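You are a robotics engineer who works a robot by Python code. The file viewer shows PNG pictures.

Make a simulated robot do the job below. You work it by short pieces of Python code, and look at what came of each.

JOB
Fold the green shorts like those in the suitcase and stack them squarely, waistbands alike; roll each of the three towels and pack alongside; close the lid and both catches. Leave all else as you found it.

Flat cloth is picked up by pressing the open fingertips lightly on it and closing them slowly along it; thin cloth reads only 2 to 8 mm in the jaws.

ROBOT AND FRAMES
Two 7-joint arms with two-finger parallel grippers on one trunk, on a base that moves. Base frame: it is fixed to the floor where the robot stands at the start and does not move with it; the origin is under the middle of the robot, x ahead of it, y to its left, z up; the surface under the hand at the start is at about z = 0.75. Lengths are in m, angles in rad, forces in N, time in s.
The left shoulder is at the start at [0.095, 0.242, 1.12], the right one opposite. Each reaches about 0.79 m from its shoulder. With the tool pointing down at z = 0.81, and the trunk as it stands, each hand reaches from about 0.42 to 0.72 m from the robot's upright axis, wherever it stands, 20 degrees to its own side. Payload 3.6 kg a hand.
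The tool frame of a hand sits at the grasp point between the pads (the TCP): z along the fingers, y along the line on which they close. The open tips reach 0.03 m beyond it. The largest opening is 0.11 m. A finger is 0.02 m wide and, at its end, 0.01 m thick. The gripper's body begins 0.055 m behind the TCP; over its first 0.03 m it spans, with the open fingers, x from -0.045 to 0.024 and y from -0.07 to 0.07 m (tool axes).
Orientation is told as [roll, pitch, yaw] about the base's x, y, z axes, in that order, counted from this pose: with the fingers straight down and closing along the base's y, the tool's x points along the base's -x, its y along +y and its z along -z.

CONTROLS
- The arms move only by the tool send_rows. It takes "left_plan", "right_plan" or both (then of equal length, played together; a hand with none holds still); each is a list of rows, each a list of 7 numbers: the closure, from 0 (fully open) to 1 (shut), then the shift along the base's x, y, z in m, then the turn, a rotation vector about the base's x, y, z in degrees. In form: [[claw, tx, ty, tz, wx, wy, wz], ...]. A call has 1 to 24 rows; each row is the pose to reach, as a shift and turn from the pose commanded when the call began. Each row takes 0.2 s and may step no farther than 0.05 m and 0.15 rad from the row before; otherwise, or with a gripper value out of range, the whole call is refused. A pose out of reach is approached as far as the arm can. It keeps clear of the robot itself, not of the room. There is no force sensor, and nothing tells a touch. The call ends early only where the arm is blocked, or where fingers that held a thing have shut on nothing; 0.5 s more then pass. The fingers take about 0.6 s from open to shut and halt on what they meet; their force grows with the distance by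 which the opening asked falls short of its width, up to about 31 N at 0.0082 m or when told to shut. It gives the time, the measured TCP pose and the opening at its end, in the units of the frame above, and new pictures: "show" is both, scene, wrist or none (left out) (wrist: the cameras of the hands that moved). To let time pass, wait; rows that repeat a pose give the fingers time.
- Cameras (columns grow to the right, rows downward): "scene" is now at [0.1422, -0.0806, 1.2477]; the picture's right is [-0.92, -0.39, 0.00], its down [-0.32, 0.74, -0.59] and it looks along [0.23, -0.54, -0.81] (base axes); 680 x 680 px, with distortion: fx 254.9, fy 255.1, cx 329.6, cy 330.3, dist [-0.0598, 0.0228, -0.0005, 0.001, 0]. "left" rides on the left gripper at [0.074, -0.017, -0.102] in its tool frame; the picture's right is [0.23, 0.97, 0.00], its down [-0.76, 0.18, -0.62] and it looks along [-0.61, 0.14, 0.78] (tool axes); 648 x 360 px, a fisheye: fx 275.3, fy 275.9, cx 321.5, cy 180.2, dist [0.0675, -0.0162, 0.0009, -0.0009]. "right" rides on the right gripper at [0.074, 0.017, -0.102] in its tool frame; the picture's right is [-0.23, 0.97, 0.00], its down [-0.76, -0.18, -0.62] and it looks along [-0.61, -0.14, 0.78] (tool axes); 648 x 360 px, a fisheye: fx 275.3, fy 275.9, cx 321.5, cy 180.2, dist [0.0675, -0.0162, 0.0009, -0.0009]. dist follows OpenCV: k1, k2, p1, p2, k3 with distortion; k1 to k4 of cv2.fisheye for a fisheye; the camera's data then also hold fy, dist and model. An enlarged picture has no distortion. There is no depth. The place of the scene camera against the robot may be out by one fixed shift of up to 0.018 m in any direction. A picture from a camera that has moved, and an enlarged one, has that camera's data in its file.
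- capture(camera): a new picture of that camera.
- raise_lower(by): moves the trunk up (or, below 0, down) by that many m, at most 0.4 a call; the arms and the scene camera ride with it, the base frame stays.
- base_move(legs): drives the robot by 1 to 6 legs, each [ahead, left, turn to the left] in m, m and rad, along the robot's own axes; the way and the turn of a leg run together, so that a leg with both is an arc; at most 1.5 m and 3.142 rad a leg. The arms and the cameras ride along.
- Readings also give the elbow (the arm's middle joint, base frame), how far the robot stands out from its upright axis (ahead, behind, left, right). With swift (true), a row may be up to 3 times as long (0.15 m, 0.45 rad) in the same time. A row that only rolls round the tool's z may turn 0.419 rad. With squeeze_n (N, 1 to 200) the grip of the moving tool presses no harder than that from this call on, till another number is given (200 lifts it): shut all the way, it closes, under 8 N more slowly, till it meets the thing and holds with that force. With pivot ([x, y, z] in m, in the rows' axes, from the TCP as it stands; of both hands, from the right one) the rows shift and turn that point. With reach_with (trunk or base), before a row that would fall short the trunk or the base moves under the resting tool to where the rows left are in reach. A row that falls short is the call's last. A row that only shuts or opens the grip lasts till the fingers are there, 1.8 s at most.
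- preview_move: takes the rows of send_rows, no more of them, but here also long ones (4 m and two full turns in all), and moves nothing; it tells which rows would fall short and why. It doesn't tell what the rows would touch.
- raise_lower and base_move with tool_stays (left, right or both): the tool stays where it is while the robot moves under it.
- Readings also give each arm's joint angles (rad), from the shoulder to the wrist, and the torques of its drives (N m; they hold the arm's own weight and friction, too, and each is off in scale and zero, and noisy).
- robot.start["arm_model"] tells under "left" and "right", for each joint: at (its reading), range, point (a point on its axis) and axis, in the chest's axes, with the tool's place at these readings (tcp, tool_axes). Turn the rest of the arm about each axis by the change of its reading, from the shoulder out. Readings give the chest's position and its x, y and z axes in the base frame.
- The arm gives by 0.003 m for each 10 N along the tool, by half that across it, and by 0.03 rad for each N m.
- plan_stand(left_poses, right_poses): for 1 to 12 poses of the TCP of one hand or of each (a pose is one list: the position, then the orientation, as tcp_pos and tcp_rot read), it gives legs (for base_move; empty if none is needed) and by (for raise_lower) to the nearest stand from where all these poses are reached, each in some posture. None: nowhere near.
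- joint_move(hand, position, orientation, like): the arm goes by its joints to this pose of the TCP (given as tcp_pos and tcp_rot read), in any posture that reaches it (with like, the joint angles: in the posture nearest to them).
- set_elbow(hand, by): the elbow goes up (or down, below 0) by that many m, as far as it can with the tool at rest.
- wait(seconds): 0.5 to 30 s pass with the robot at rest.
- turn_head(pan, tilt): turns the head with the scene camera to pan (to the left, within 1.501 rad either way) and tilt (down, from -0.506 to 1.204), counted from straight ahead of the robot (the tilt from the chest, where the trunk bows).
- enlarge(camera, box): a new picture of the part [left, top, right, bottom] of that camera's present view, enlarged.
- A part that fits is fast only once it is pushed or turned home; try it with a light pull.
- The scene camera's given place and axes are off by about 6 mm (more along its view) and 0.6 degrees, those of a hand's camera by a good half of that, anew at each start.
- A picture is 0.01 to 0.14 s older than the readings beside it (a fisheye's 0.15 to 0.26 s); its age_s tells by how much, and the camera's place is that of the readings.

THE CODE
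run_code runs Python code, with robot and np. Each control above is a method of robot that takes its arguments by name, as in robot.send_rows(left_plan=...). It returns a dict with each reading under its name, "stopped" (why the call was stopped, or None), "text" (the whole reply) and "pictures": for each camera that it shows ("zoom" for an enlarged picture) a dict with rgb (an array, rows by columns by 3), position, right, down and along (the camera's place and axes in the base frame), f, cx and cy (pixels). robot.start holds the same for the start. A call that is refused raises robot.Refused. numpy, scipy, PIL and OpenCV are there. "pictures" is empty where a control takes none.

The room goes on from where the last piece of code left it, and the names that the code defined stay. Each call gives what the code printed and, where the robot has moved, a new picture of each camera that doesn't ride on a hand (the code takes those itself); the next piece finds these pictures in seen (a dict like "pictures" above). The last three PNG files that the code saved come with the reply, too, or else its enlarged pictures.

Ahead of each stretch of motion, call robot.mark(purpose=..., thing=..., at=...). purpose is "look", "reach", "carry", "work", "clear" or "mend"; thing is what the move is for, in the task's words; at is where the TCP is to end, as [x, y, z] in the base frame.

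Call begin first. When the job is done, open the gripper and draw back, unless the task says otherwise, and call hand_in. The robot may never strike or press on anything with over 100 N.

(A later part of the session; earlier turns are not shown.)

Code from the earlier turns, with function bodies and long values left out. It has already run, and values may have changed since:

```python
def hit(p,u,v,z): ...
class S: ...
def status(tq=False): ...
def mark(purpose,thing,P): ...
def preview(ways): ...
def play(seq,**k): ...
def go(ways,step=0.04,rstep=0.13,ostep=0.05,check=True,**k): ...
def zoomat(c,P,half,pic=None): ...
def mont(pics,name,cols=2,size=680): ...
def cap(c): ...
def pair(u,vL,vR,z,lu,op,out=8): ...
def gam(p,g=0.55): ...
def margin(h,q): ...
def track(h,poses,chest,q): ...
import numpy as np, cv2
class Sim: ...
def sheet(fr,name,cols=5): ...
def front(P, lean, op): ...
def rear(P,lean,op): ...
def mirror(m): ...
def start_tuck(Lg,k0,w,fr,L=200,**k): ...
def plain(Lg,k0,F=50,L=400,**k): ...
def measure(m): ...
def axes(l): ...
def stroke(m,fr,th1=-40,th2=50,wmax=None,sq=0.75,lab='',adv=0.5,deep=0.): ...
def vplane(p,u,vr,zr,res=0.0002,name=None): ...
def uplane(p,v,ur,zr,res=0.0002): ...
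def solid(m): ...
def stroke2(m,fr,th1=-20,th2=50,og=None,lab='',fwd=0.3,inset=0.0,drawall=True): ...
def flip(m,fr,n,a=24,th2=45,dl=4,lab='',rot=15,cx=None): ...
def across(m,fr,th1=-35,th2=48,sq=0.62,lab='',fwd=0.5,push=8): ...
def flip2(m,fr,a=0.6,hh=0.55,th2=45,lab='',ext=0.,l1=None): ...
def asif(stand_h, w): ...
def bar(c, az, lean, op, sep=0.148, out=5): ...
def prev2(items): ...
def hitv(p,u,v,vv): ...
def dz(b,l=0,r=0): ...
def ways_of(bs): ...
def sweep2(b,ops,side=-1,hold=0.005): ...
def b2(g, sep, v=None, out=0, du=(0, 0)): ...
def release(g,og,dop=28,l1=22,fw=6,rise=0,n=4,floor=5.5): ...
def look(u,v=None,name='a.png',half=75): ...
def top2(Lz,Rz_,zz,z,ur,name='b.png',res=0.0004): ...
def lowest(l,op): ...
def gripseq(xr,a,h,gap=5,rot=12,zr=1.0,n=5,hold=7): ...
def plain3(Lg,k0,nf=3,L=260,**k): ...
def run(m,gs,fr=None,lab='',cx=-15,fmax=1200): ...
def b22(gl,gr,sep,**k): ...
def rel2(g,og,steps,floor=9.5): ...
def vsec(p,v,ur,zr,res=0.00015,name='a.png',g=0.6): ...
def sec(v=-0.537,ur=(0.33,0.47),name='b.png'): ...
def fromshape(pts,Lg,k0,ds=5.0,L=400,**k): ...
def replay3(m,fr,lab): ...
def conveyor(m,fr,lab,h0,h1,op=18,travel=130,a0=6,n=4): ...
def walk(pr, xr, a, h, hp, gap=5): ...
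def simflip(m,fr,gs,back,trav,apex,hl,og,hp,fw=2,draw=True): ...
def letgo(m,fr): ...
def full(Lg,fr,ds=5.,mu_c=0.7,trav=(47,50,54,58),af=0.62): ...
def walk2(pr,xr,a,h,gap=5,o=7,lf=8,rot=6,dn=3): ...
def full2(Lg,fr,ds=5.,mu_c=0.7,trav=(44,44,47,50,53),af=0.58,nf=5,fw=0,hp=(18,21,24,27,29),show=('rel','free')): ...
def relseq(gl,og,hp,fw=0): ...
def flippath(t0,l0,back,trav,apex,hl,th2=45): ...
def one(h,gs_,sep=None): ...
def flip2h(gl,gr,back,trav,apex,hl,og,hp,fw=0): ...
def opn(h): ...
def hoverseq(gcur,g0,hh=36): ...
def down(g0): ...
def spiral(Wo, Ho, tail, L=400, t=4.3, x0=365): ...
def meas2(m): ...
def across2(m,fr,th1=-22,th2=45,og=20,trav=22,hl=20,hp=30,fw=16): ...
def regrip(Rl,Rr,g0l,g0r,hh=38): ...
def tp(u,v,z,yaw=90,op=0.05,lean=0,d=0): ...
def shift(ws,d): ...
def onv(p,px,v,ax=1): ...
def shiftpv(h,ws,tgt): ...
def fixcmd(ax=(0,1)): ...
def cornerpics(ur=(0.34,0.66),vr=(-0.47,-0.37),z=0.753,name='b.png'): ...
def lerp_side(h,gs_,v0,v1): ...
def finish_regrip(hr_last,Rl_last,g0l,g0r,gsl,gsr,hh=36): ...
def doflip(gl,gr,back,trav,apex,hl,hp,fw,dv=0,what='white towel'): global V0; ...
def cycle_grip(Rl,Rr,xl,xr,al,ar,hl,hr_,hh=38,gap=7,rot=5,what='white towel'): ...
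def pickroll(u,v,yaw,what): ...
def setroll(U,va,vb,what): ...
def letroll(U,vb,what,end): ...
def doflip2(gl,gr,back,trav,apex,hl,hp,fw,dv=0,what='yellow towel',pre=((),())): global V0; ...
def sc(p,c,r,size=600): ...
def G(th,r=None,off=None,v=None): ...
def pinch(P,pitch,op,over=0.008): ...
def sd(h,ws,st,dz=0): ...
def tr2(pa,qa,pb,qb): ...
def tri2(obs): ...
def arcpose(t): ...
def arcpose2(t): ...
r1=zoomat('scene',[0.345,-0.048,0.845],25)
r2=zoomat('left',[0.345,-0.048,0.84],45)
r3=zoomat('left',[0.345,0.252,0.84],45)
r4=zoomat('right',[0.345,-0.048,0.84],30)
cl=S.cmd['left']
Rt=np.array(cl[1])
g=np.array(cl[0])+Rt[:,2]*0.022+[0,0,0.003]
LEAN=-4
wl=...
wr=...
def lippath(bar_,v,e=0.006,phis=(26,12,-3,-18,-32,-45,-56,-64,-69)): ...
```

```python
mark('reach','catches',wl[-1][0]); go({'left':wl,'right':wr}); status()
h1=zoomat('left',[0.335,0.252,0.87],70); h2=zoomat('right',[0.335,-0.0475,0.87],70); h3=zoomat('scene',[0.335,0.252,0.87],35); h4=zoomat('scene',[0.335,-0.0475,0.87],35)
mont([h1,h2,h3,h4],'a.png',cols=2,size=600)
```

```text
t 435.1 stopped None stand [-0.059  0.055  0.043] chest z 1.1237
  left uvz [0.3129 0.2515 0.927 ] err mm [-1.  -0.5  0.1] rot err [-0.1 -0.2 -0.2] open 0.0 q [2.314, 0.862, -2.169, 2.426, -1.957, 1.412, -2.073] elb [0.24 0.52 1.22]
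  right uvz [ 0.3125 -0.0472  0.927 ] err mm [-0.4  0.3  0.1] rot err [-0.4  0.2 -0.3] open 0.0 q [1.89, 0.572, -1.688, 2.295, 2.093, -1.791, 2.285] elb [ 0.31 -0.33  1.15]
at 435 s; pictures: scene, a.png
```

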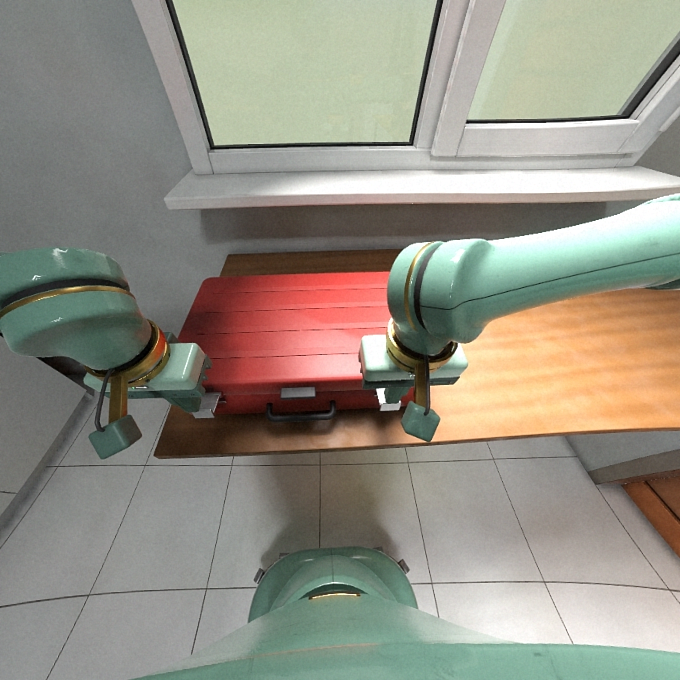

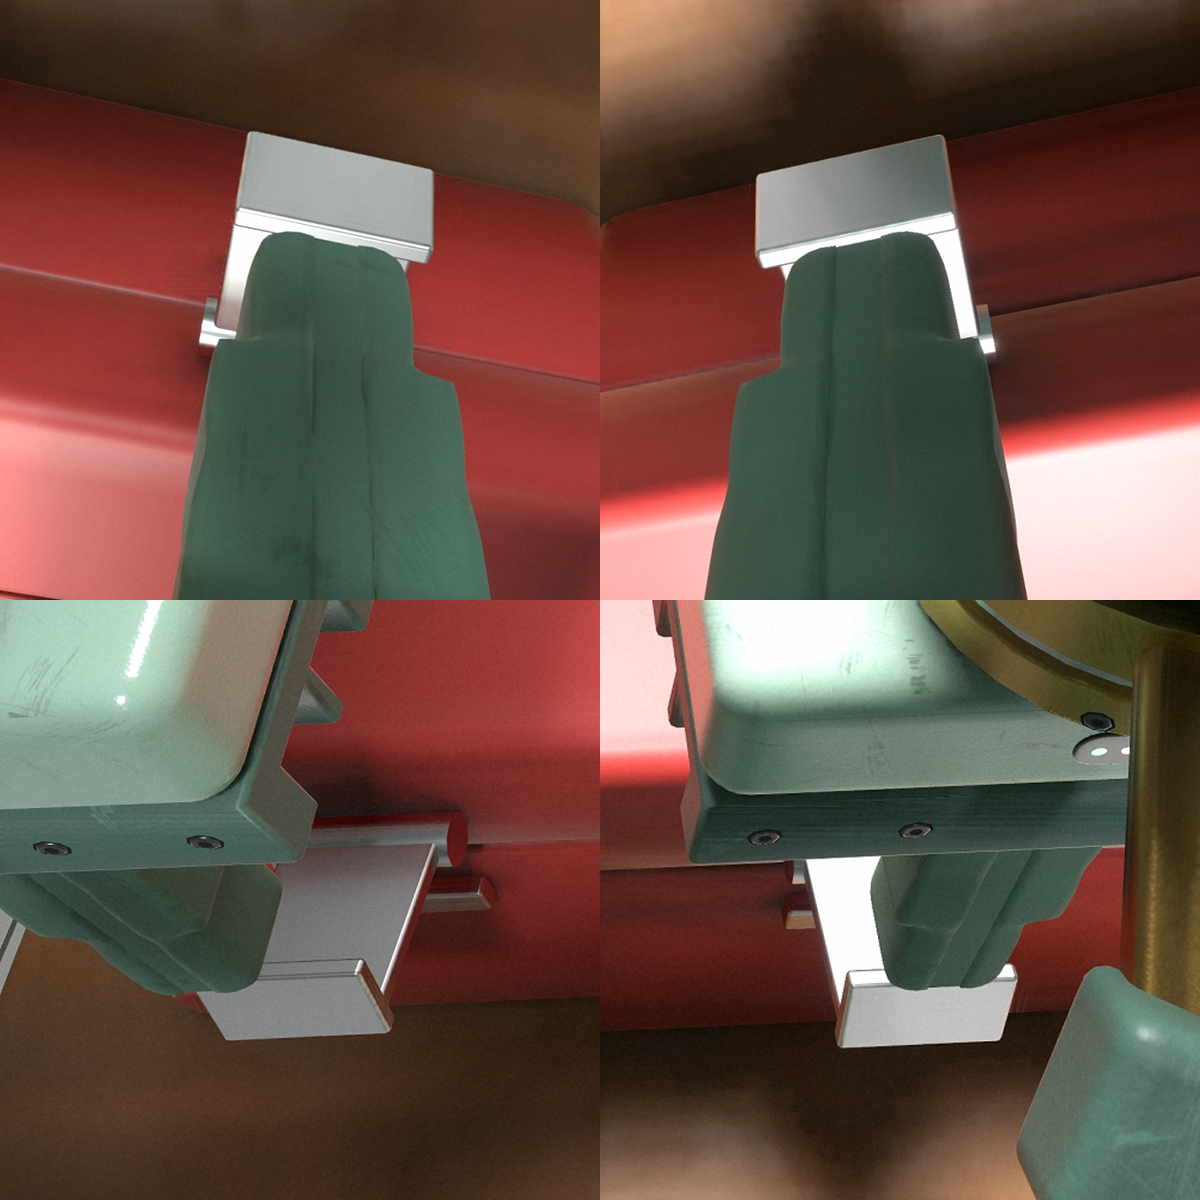

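```python
for nm,o in (('L lip top R',[(h1,(237,208)),(h3,(360,376))]),('L lip top R (2 hand views)',[(h1,(237,208)),(r3,(366,497))]),('L hook R',[(h1,(249,132)),(h3,(390,430))]),('L tip rear mid',[(h1,(337,240)),(h3,(200,392))]),
  ('R lip top L',[(h2,(352,211)),(h4,(251,383))]),('R lip top R',[(h2,(157,250)),(h4,(416,378))]),('R lip top R (2 hand views)',[(h2,(157,250)),(r4,(445,128))]),('R hook R',[(h2,(158,175)),(h4,(402,439))]),('R tip rear mid',[(h2,(258,241)),(h4,(347,388))])):
    print(nm,*tri2(o))
for h in ('left','right'):
    P_,R_=np.array(S.meas[h][0]),np.array(S.meas[h][1]); print(h,'told rear edge',np.round(P_+R_@[0.01,0,0.03],4))
```

```text
L lip top R [0.3191 0.2382 0.8679] [0. 0.]
L lip top R (2 hand views) [0.318  0.2373 0.8731] [1.8 1.8]
L hook R [0.3156 0.2381 0.849 ] [0.4 0.4]
L tip rear mid [0.3038 0.2515 0.8983] [0. 0.]
R lip top L [ 0.319  -0.0351  0.868 ] [0.3 0.3]
R lip top R [ 0.3174 -0.0662  0.8699] [0.4 0.4]
R lip top R (2 hand views) [ 0.3157 -0.066   0.8724] [0.6 0.6]
R hook R [ 0.3126 -0.0657  0.8538] [0.5 0.5]
R tip rear mid [ 0.3081 -0.0475  0.8891] [0.9 0.9]
left told rear edge [0.3051 0.2515 0.8963]
right told rear edge [ 0.3045 -0.0474  0.8964]
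at 435 s; pictures: none, as the robot has not moved
```

```python
BL=(0.3585,0.850); BR=(0.3552,0.8495)
ph=(34,22,9,-5,-18,-30,-41,-50)
WL=lippath(BL,0.253,phis=ph); WR=lippath(BR,-0.050,phis=ph)
mark('work','catches',lippath(BL,0.253)[-1][0]); play({'left':WL,'right':WR}); status()
def catchpics():
    h1=zoomat('left',[0.345,0.253,0.825],60); h2=zoomat('right',[0.343,-0.05,0.825],60); h3=zoomat('scene',[0.345,0.253,0.83],25); h4=zoomat('scene',[0.343,-0.05,0.83],25)
    mont([h1,h2,h3,h4],'a.png',cols=2,size=600); return h1,h2,h3,h4
hp_=catchpics()
```

```text
t 437.1 stopped None stand [-0.059  0.055  0.043] chest z 1.1223
  left uvz [0.3257 0.2529 0.8486] err mm [-0.2 -0.1  0.3] rot err [ 0.3 -0.1 -0.2] open 0.0 q [2.103, 0.799, -2.255, 2.335, -2.166, 1.29, -1.969] elb [0.26 0.5  1.17]
  right uvz [ 0.3227 -0.0499  0.8483] err mm [0.1 0.1 0.5] rot err [-0.3  0.2 -0.2] open 0.0 q [1.677, 0.578, -1.756, 2.229, 1.82, -1.742, 2.222] elb [ 0.31 -0.33  1.08]
at 437 s; pictures: scene, a.png
```

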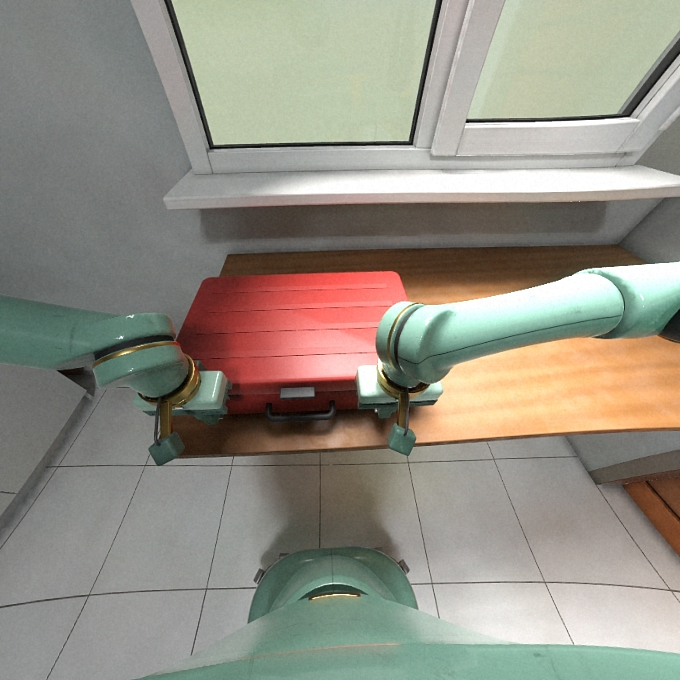

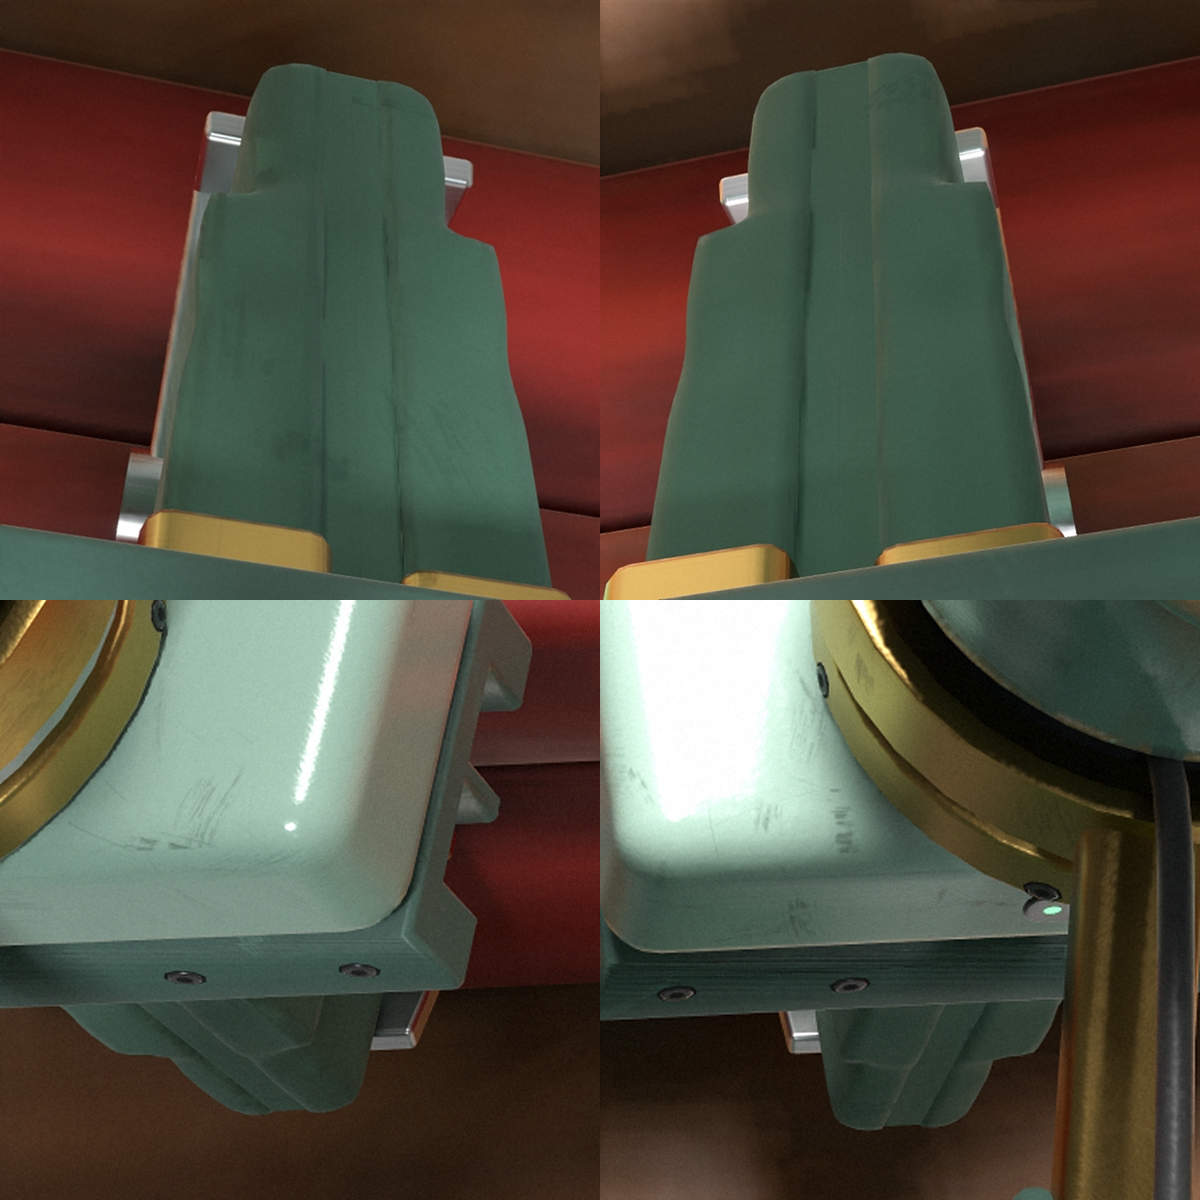

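```python
def oncircle(p,q,bar_,r):
    best=None
    for z in np.linspace(0.795,0.88,851):
        X=np.array(hit(p,*sc(p,*q),z)); d=abs(np.hypot(X[0]-bar_[0],X[2]-bar_[1])-r)
        if X[0]<bar_[0] and z<0.85 and (best is None or d<best[0]): best=(d,X)
    X=best[1]; return np.round(X,4),round(np.degrees(np.arctan2(X[2]-bar_[1],bar_[0]-X[0])),1),round(best[0]*1e3,1)
print('L',oncircle(hp_[0],(209,114),BL,0.0445),oncircle(hp_[0],(207,135),BL,0.0418),oncircle(hp_[2],(413,448),BL,0.0445))
print('R',oncircle(hp_[1],(384,129),BR,0.0445),oncircle(hp_[1],(385,150),BR,0.0418),oncircle(hp_[3],(190,452),BR,0.0445))
print(tri2([(hp_[0],(209,114)),(hp_[2],(413,448))]),tri2([(hp_[1],(384,129)),(hp_[3],(190,452))]))
```

```text
L (array([0.3209, 0.2382, 0.8262]), np.float64(-32.3), np.float64(0.0)) (array([0.3231, 0.2384, 0.8268]), np.float64(-33.2), np.float64(0.5)) (array([0.3143, 0.2257, 0.8445]), np.float64(-7.1), np.float64(0.0))
R (array([ 0.3292, -0.0363,  0.8134]), np.float64(-54.2), np.float64(0.0)) (array([ 0.3149, -0.0361,  0.8385]), np.float64(-15.3), np.float64(0.0)) (array([ 0.3264, -0.0323,  0.8156]), np.float64(-49.6), np.float64(0.0))
(array([0.327 , 0.2381, 0.8154]), array([0.6, 0.6])) (array([ 0.3302, -0.035 ,  0.8096]), array([1.8, 1.8]))
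at 437 s; pictures: none, as the robot has not moved
```

```python
WL=[tp(u_,0.253,z_,0,0.0,LEAN) for u_,z_ in ((0.3335,0.8145),(0.3385,0.811),(0.3412,0.809))]
WR=[tp(u_,-0.050,z_,0,0.0,LEAN) for u_,z_ in ((0.330,0.814),(0.335,0.8105),(0.338,0.8085))]
play({'left':WL,'right':WR}); status()
hp_=catchpics()
```

```text
t 437.9 stopped None stand [-0.059  0.055  0.043] chest z 1.1229
  left uvz [0.3383 0.2528 0.8408] err mm [-0.8 -0.2  1.9] rot err [ 0.3 -0.3 -0.2] open 0.0 q [2.079, 0.784, -2.253, 2.278, -2.157, 1.269, -1.995] elb [0.27 0.5  1.17]
  right uvz [ 0.3336 -0.0498  0.8413] err mm [-2.3  0.2  2.9] rot err [-0.3  0.2 -0.2] open 0.0 q [1.656, 0.574, -1.751, 2.178, 1.803, -1.73, 2.171] elb [ 0.31 -0.33  1.08]
at 438 s; pictures: scene, a.png
```

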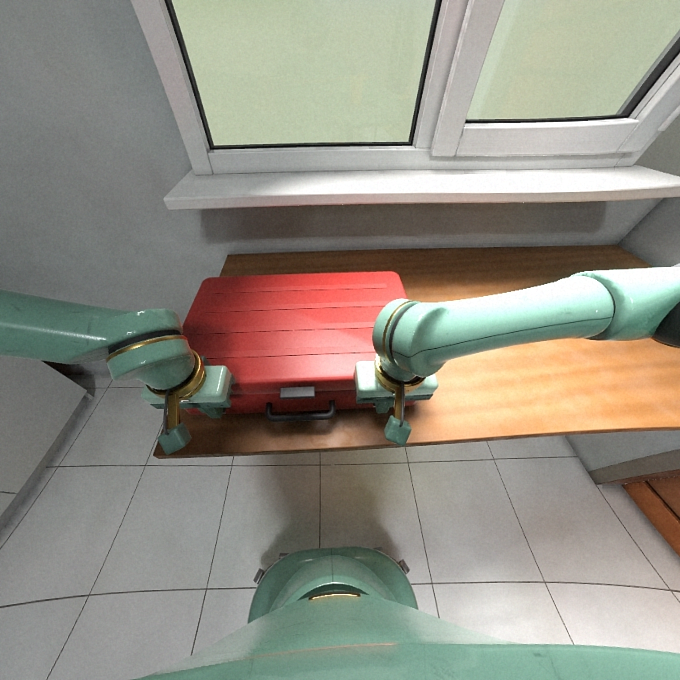

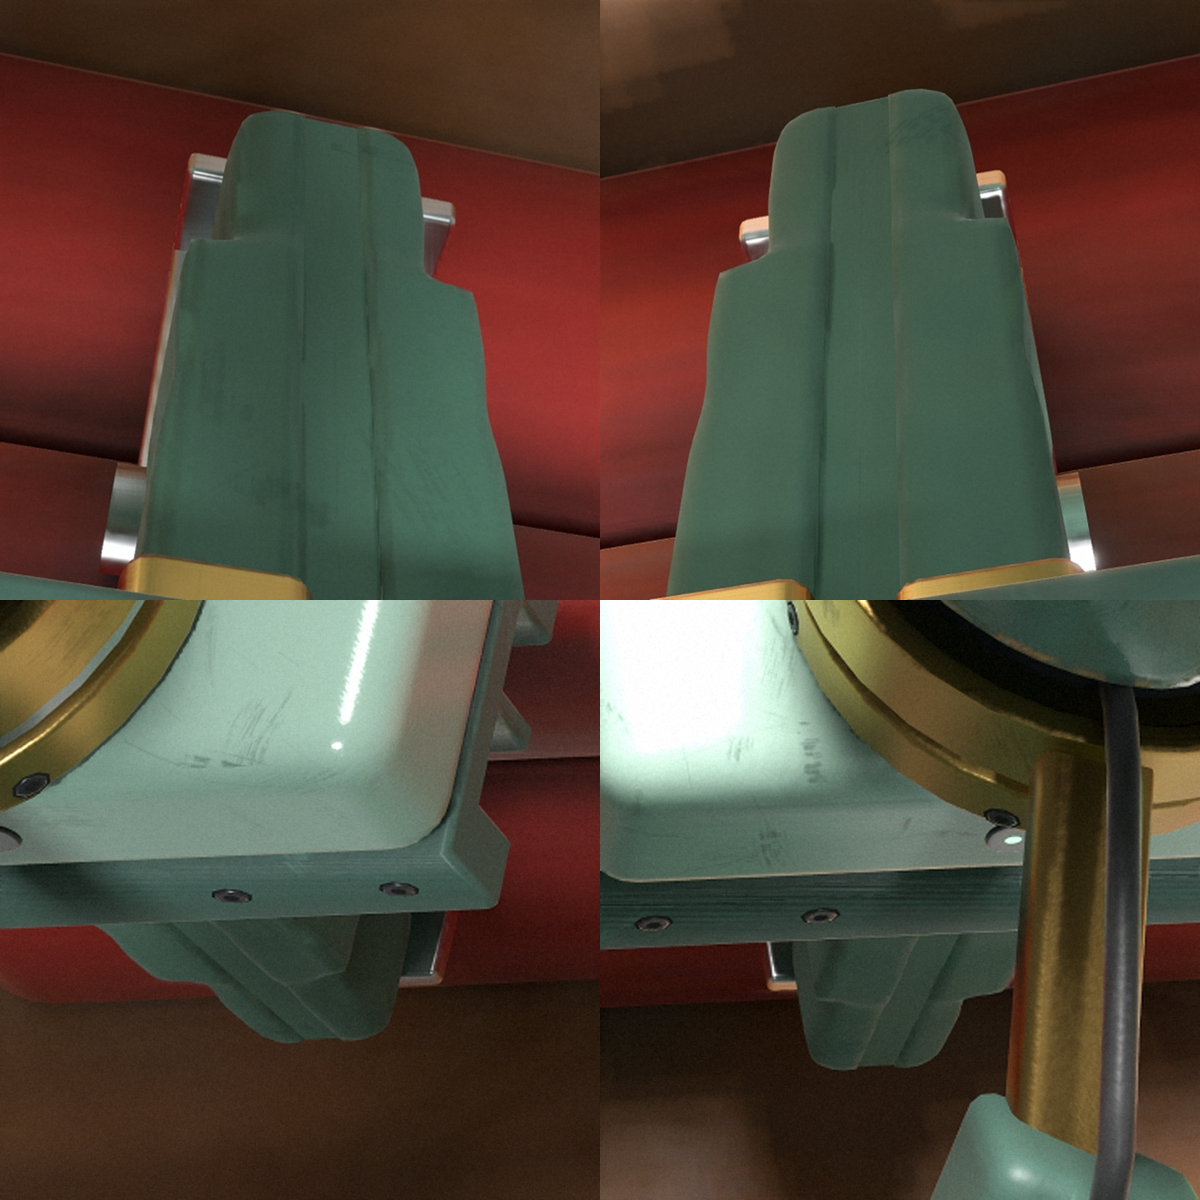

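```python
for nm,o,b_ in (('L',[(hp_[0],(191,155)),(hp_[2],(438,383))],BL),('R',[(hp_[1],(403,172)),(hp_[3],(171,388))],BR)):
    X,e=tri2(o); print(nm,X,e,np.degrees(np.arctan2(X[2]-b_[1],b_[0]-X[0])).round(1))
print(np.round(onv(hp_[2],sc(hp_[2],438,383),0.2365,ax=1),4),np.round(hit(hp_[2],*sc(hp_[2],438,383),0.808),4))
print(np.round(hit(hp_[3],*sc(hp_[3],171,388),0.808),4))
za=zoomat('left',[0.35,0.238,0.82],22); zb=zoomat('right',[0.348,-0.035,0.82],22); zc=zoomat('scene',[0.35,0.238,0.81],10); zd=zoomat('scene',[0.348,-0.035,0.81],10)
mont([gam(za),gam(zb),gam(zc),gam(zd)],'a.png',cols=2,size=600)
```

```text
L [0.3402 0.2383 0.8065] [0.3 0.3] -67.2
R [ 0.3434 -0.0353  0.8014] [1.5 1.5] -76.2
[0.3381 0.2365 0.8105] [0.3392 0.2375 0.808 ]
[ 0.3394 -0.0328  0.808 ]
at 438 s; pictures: a.png
```

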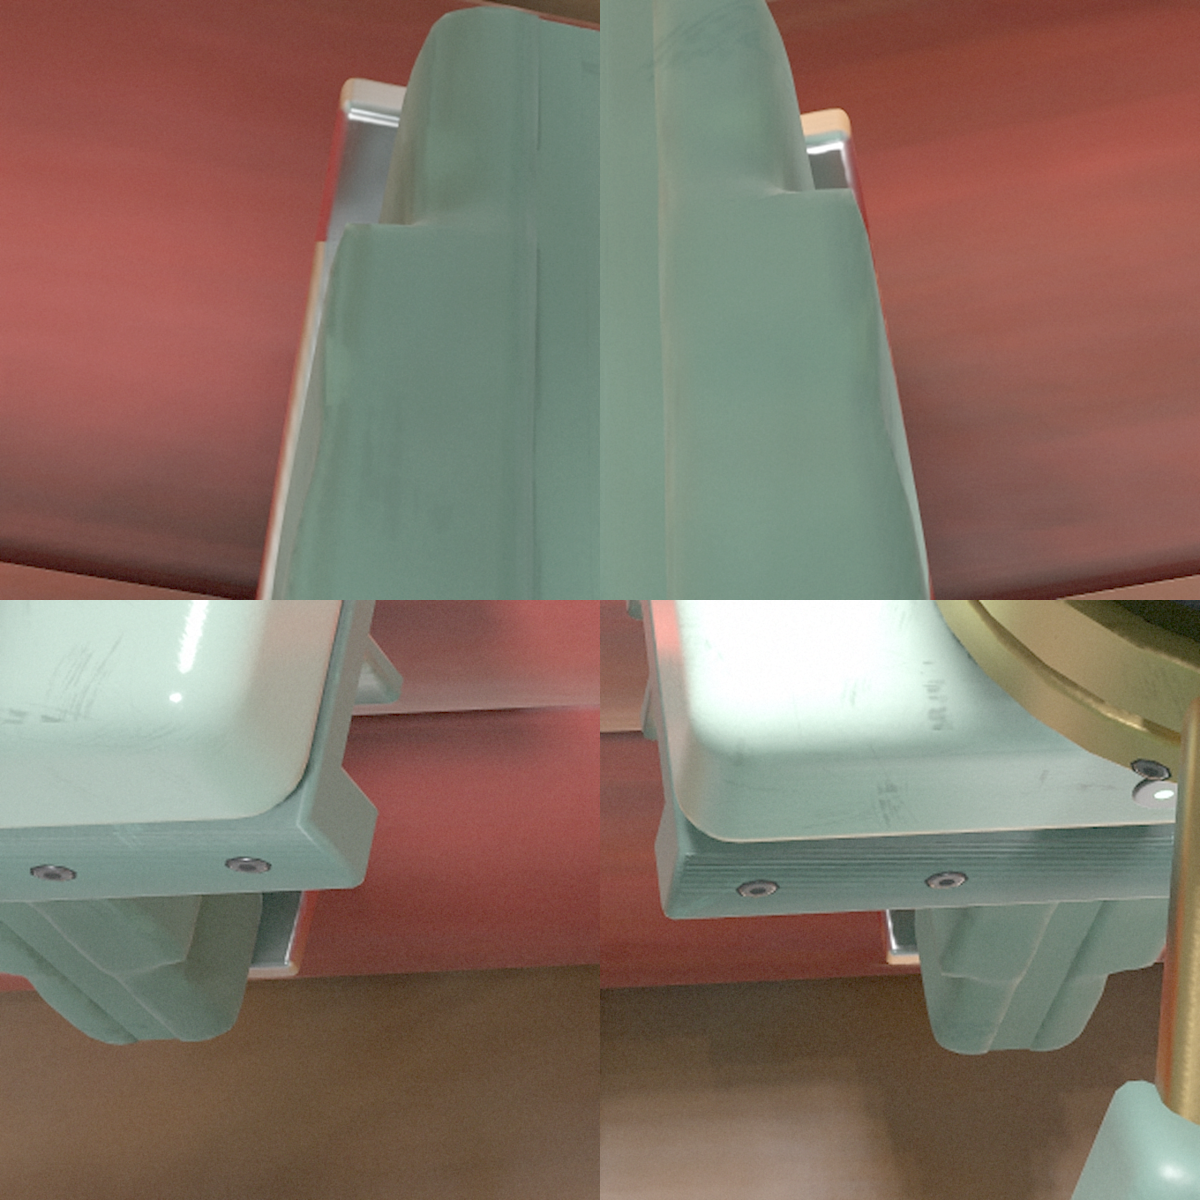

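```python
play({'left':[tp(0.3445,0.253,0.8068,0,0.0,LEAN)],'right':[tp(0.3395,-0.050,0.8072,0,0.0,LEAN)]}); status()
hq=catchpics()
```

```text
t 438.5 stopped None stand [-0.059  0.055  0.043] chest z 1.1229
  left uvz [0.3397 0.2528 0.8402] err mm [-2.7 -0.2  3.5] rot err [ 0.3 -0.1 -0.1] open 0.0 q [2.075, 0.778, -2.253, 2.267, -2.15, 1.265, -2.002] elb [0.27 0.5  1.17]
  right uvz [ 0.3339 -0.0497  0.8414] err mm [-3.5  0.3  4.3] rot err [-0.3  0.4 -0.2] open 0.0 q [1.655, 0.574, -1.751, 2.173, 1.808, -1.728, 2.166] elb [ 0.31 -0.33  1.08]
at 438 s; pictures: scene, a.png
```

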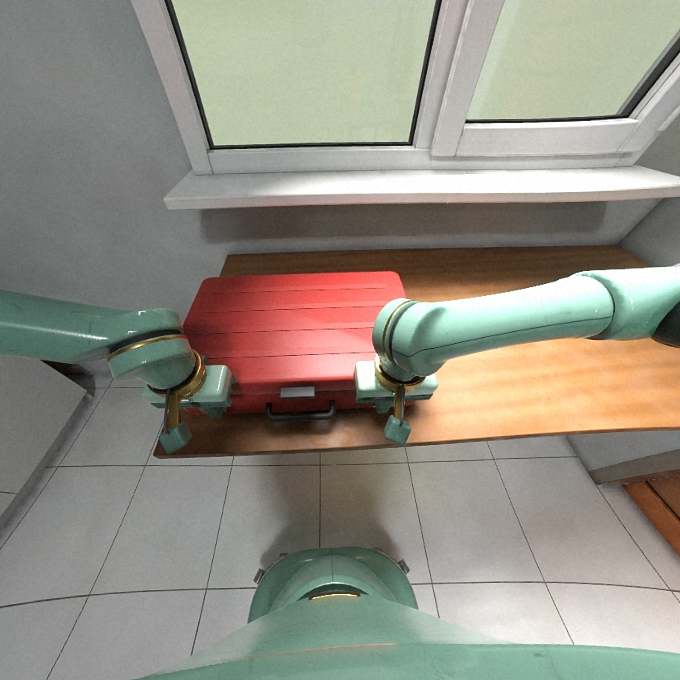

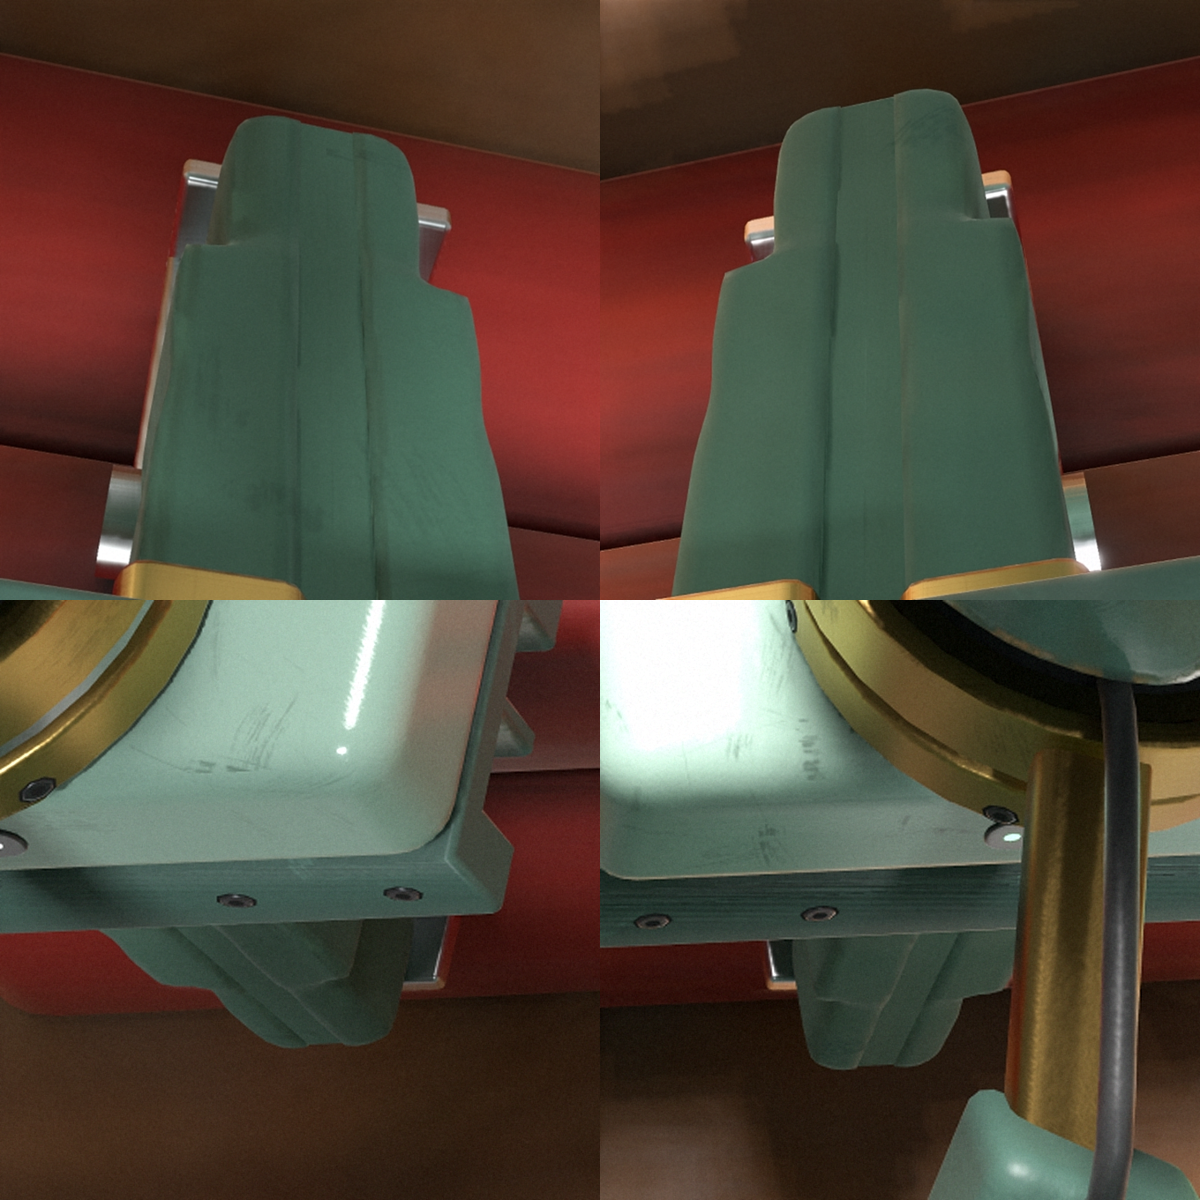

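```python
WL=[tp(0.3412,0.253,0.8125,0,0.0,LEAN),tp(0.339,0.253,0.822,0,0.0,LEAN),tp(0.328,0.256,0.848,0,0.01,LEAN),tp(0.318,0.275,0.878,0,0.03,-3),tp(0.315,0.31,0.903,0,0.05,-2),tp(0.315,0.352,0.92,0,0.07,-1),tp(0.315,0.385,0.928,0,0.085,0),tp(0.315,0.40,0.93,0,0.09,0)]
WR=[tp(0.3355,-0.050,0.8135,0,0.0,LEAN),tp(0.334,-0.050,0.823,0,0.0,LEAN),tp(0.324,-0.053,0.848,0,0.01,LEAN),tp(0.317,-0.072,0.878,0,0.03,-3),tp(0.315,-0.107,0.903,0,0.05,-2),tp(0.318,-0.149,0.92,0,0.07,-1),tp(0.322,-0.182,0.928,0,0.085,0),tp(0.325,-0.197,0.93,0,0.09,0)]
pv=preview({'left':WL,'right':WR}); print(pv); assert 'every row' in pv
mark('clear','catches',WL[-1][0]); play({'left':WL,'right':WR}); status()
f1=zoomat('left',[0.352,0.253,0.83],30); f2=zoomat('right',[0.35,-0.05,0.83],30); f3=zoomat('scene',[0.352,0.253,0.83],22); f4=zoomat('scene',[0.35,-0.05,0.83],22)
mont([gam(f1),gam(f2),gam(f3),gam(f4)],'a.png',cols=2,size=700)
```

```text
every row is in reach
t 440.6 stopped None stand [-0.059  0.055  0.043] chest z 1.1224
  left uvz [0.3145 0.3997 0.9605] err mm [-0.5 -0.3  0.5] rot err [-0.1 -0.1  0.2] open 0.0902 q [2.489, 1.41, -2.203, 2.304, -2.049, 1.88, -2.88] elb [0.1  0.6  1.15]
  right uvz [ 0.3244 -0.1966  0.9606] err mm [-0.6  0.4  0.6] rot err [-0.1 -0.1 -0. ] open 0.0904 q [1.967, 1.119, -1.651, 2.337, 2.306, -1.92, 1.836] elb [ 0.2  -0.46  1.15]
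at 441 s; pictures: scene, a.png
```

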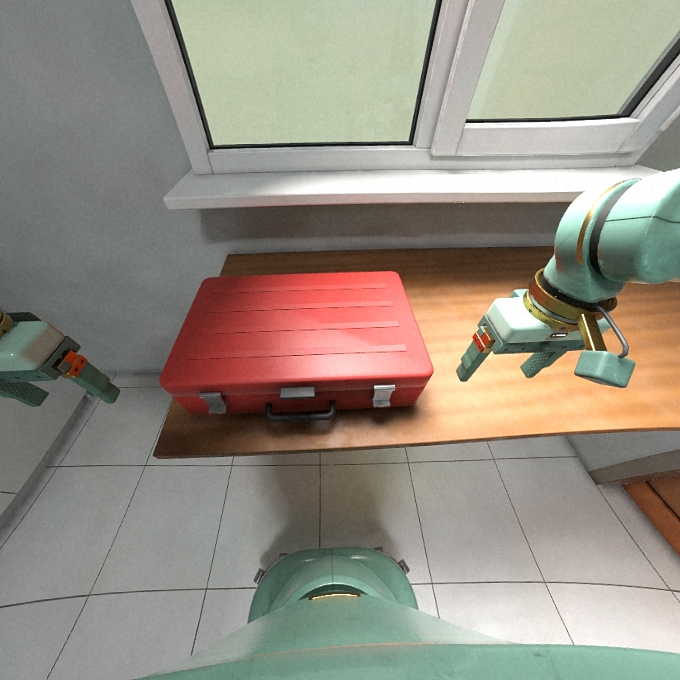

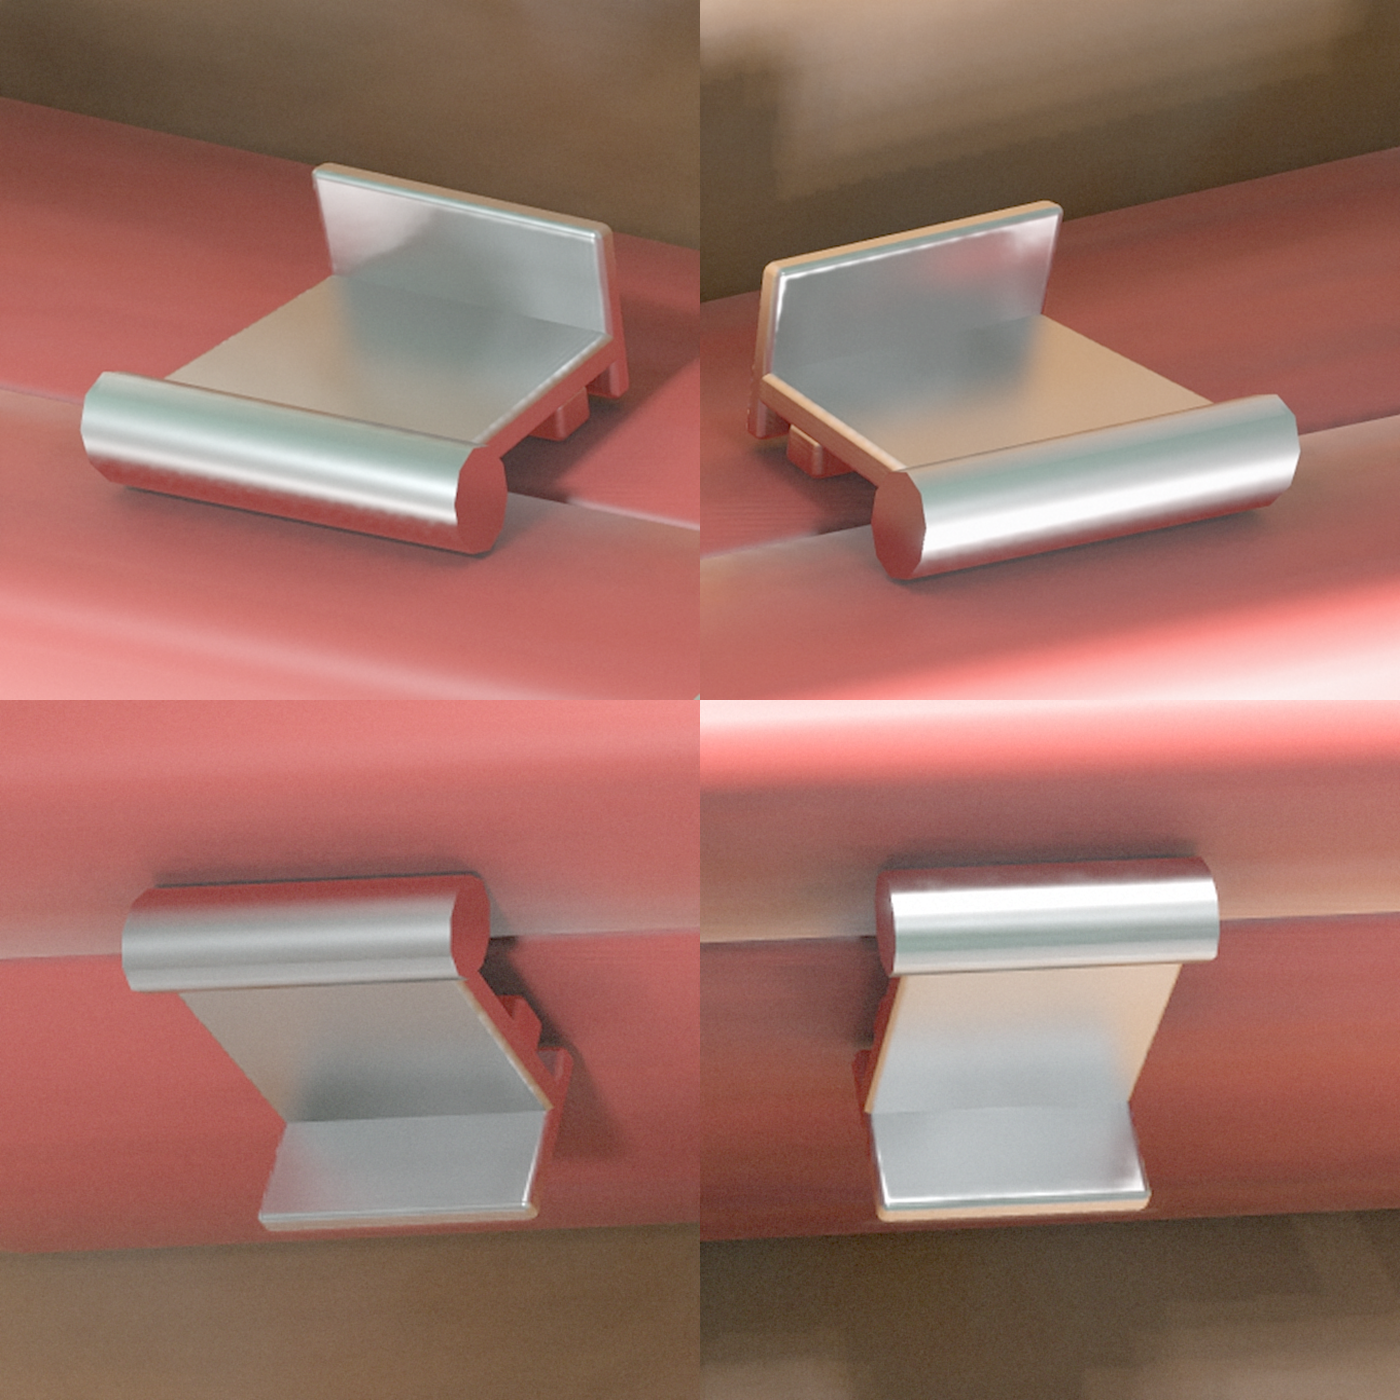

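```python
for nm,p,qb,qj,vb,vj in (('L hand',f1,(481,498),(611,340),0.2705,0.268),('R hand',f2,(198,525),(63,382),-0.067,-0.0645),('L scene',f3,(470,228),(553,403),0.2335,0.236)):
    A_=onv(p,sc(p,*qb,size=700),vb,ax=1); B_=onv(p,sc(p,*qj,size=700),vj,ax=1); print(nm,np.round(A_,4),np.round(B_,4),'off vertical deg',round(np.degrees(np.arctan2(A_[0]-B_[0],A_[2]-B_[2])),1))
zz=zoomat('scene',[0.48,0.10,0.84],150); s1=zoomat('right',[0.50,-0.14,0.837],110); s2=zoomat('left',[0.50,0.34,0.837],110)
mont([zz,gam(s2),gam(s1)],'a.png',cols=3,size=640)
```

```text
L hand [0.3557 0.2705 0.8468] [0.3522 0.268  0.8069] off vertical deg 5.0
R hand [ 0.3583 -0.067   0.8432] [ 0.3559 -0.0645  0.8015] off vertical deg 3.3
L scene [0.355  0.2335 0.8531] [0.3525 0.236  0.8131] off vertical deg 3.6
at 441 s; pictures: a.png
```

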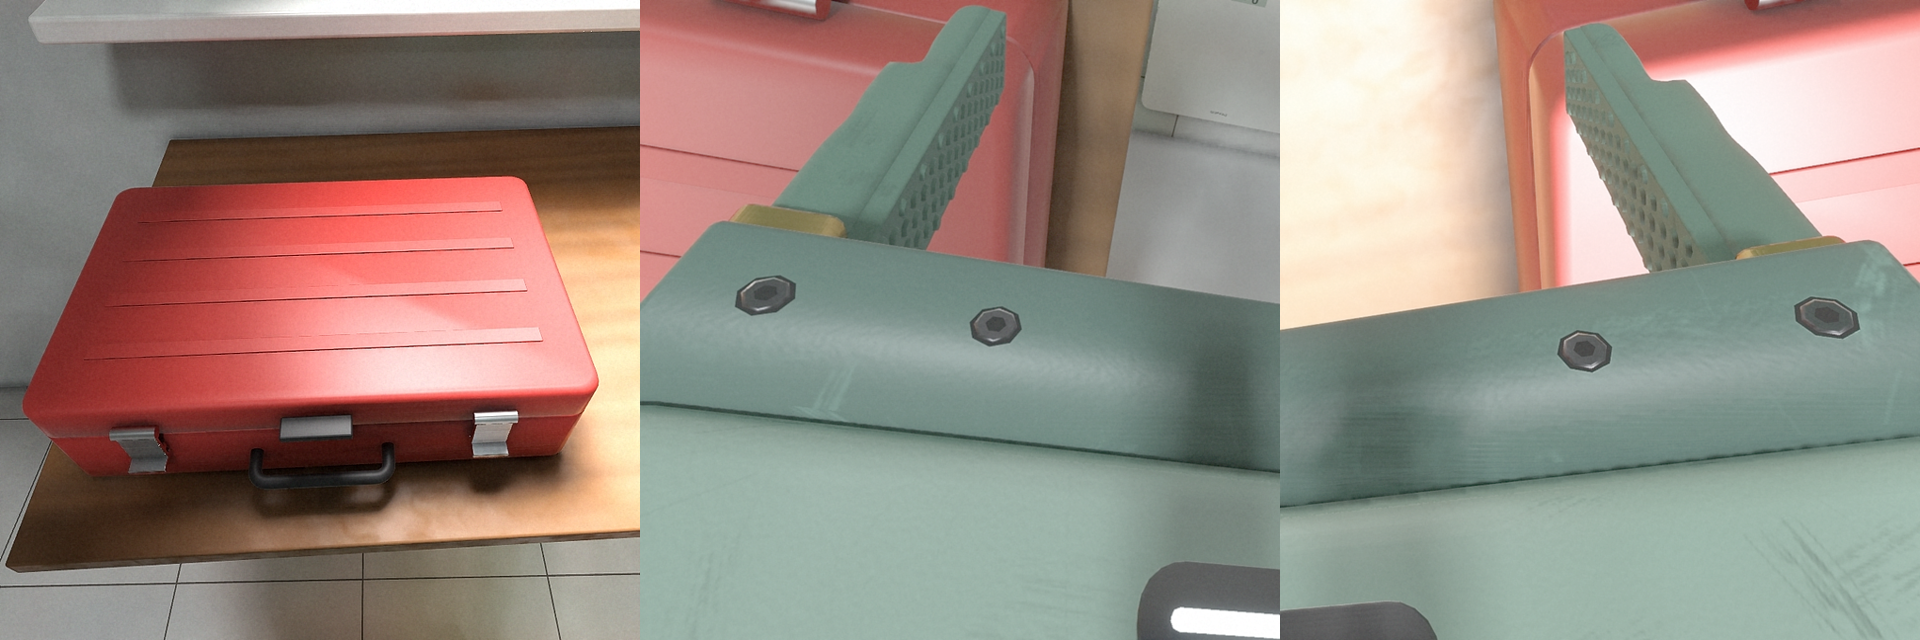

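Request:
hand_in()

```text
Handed in.
```

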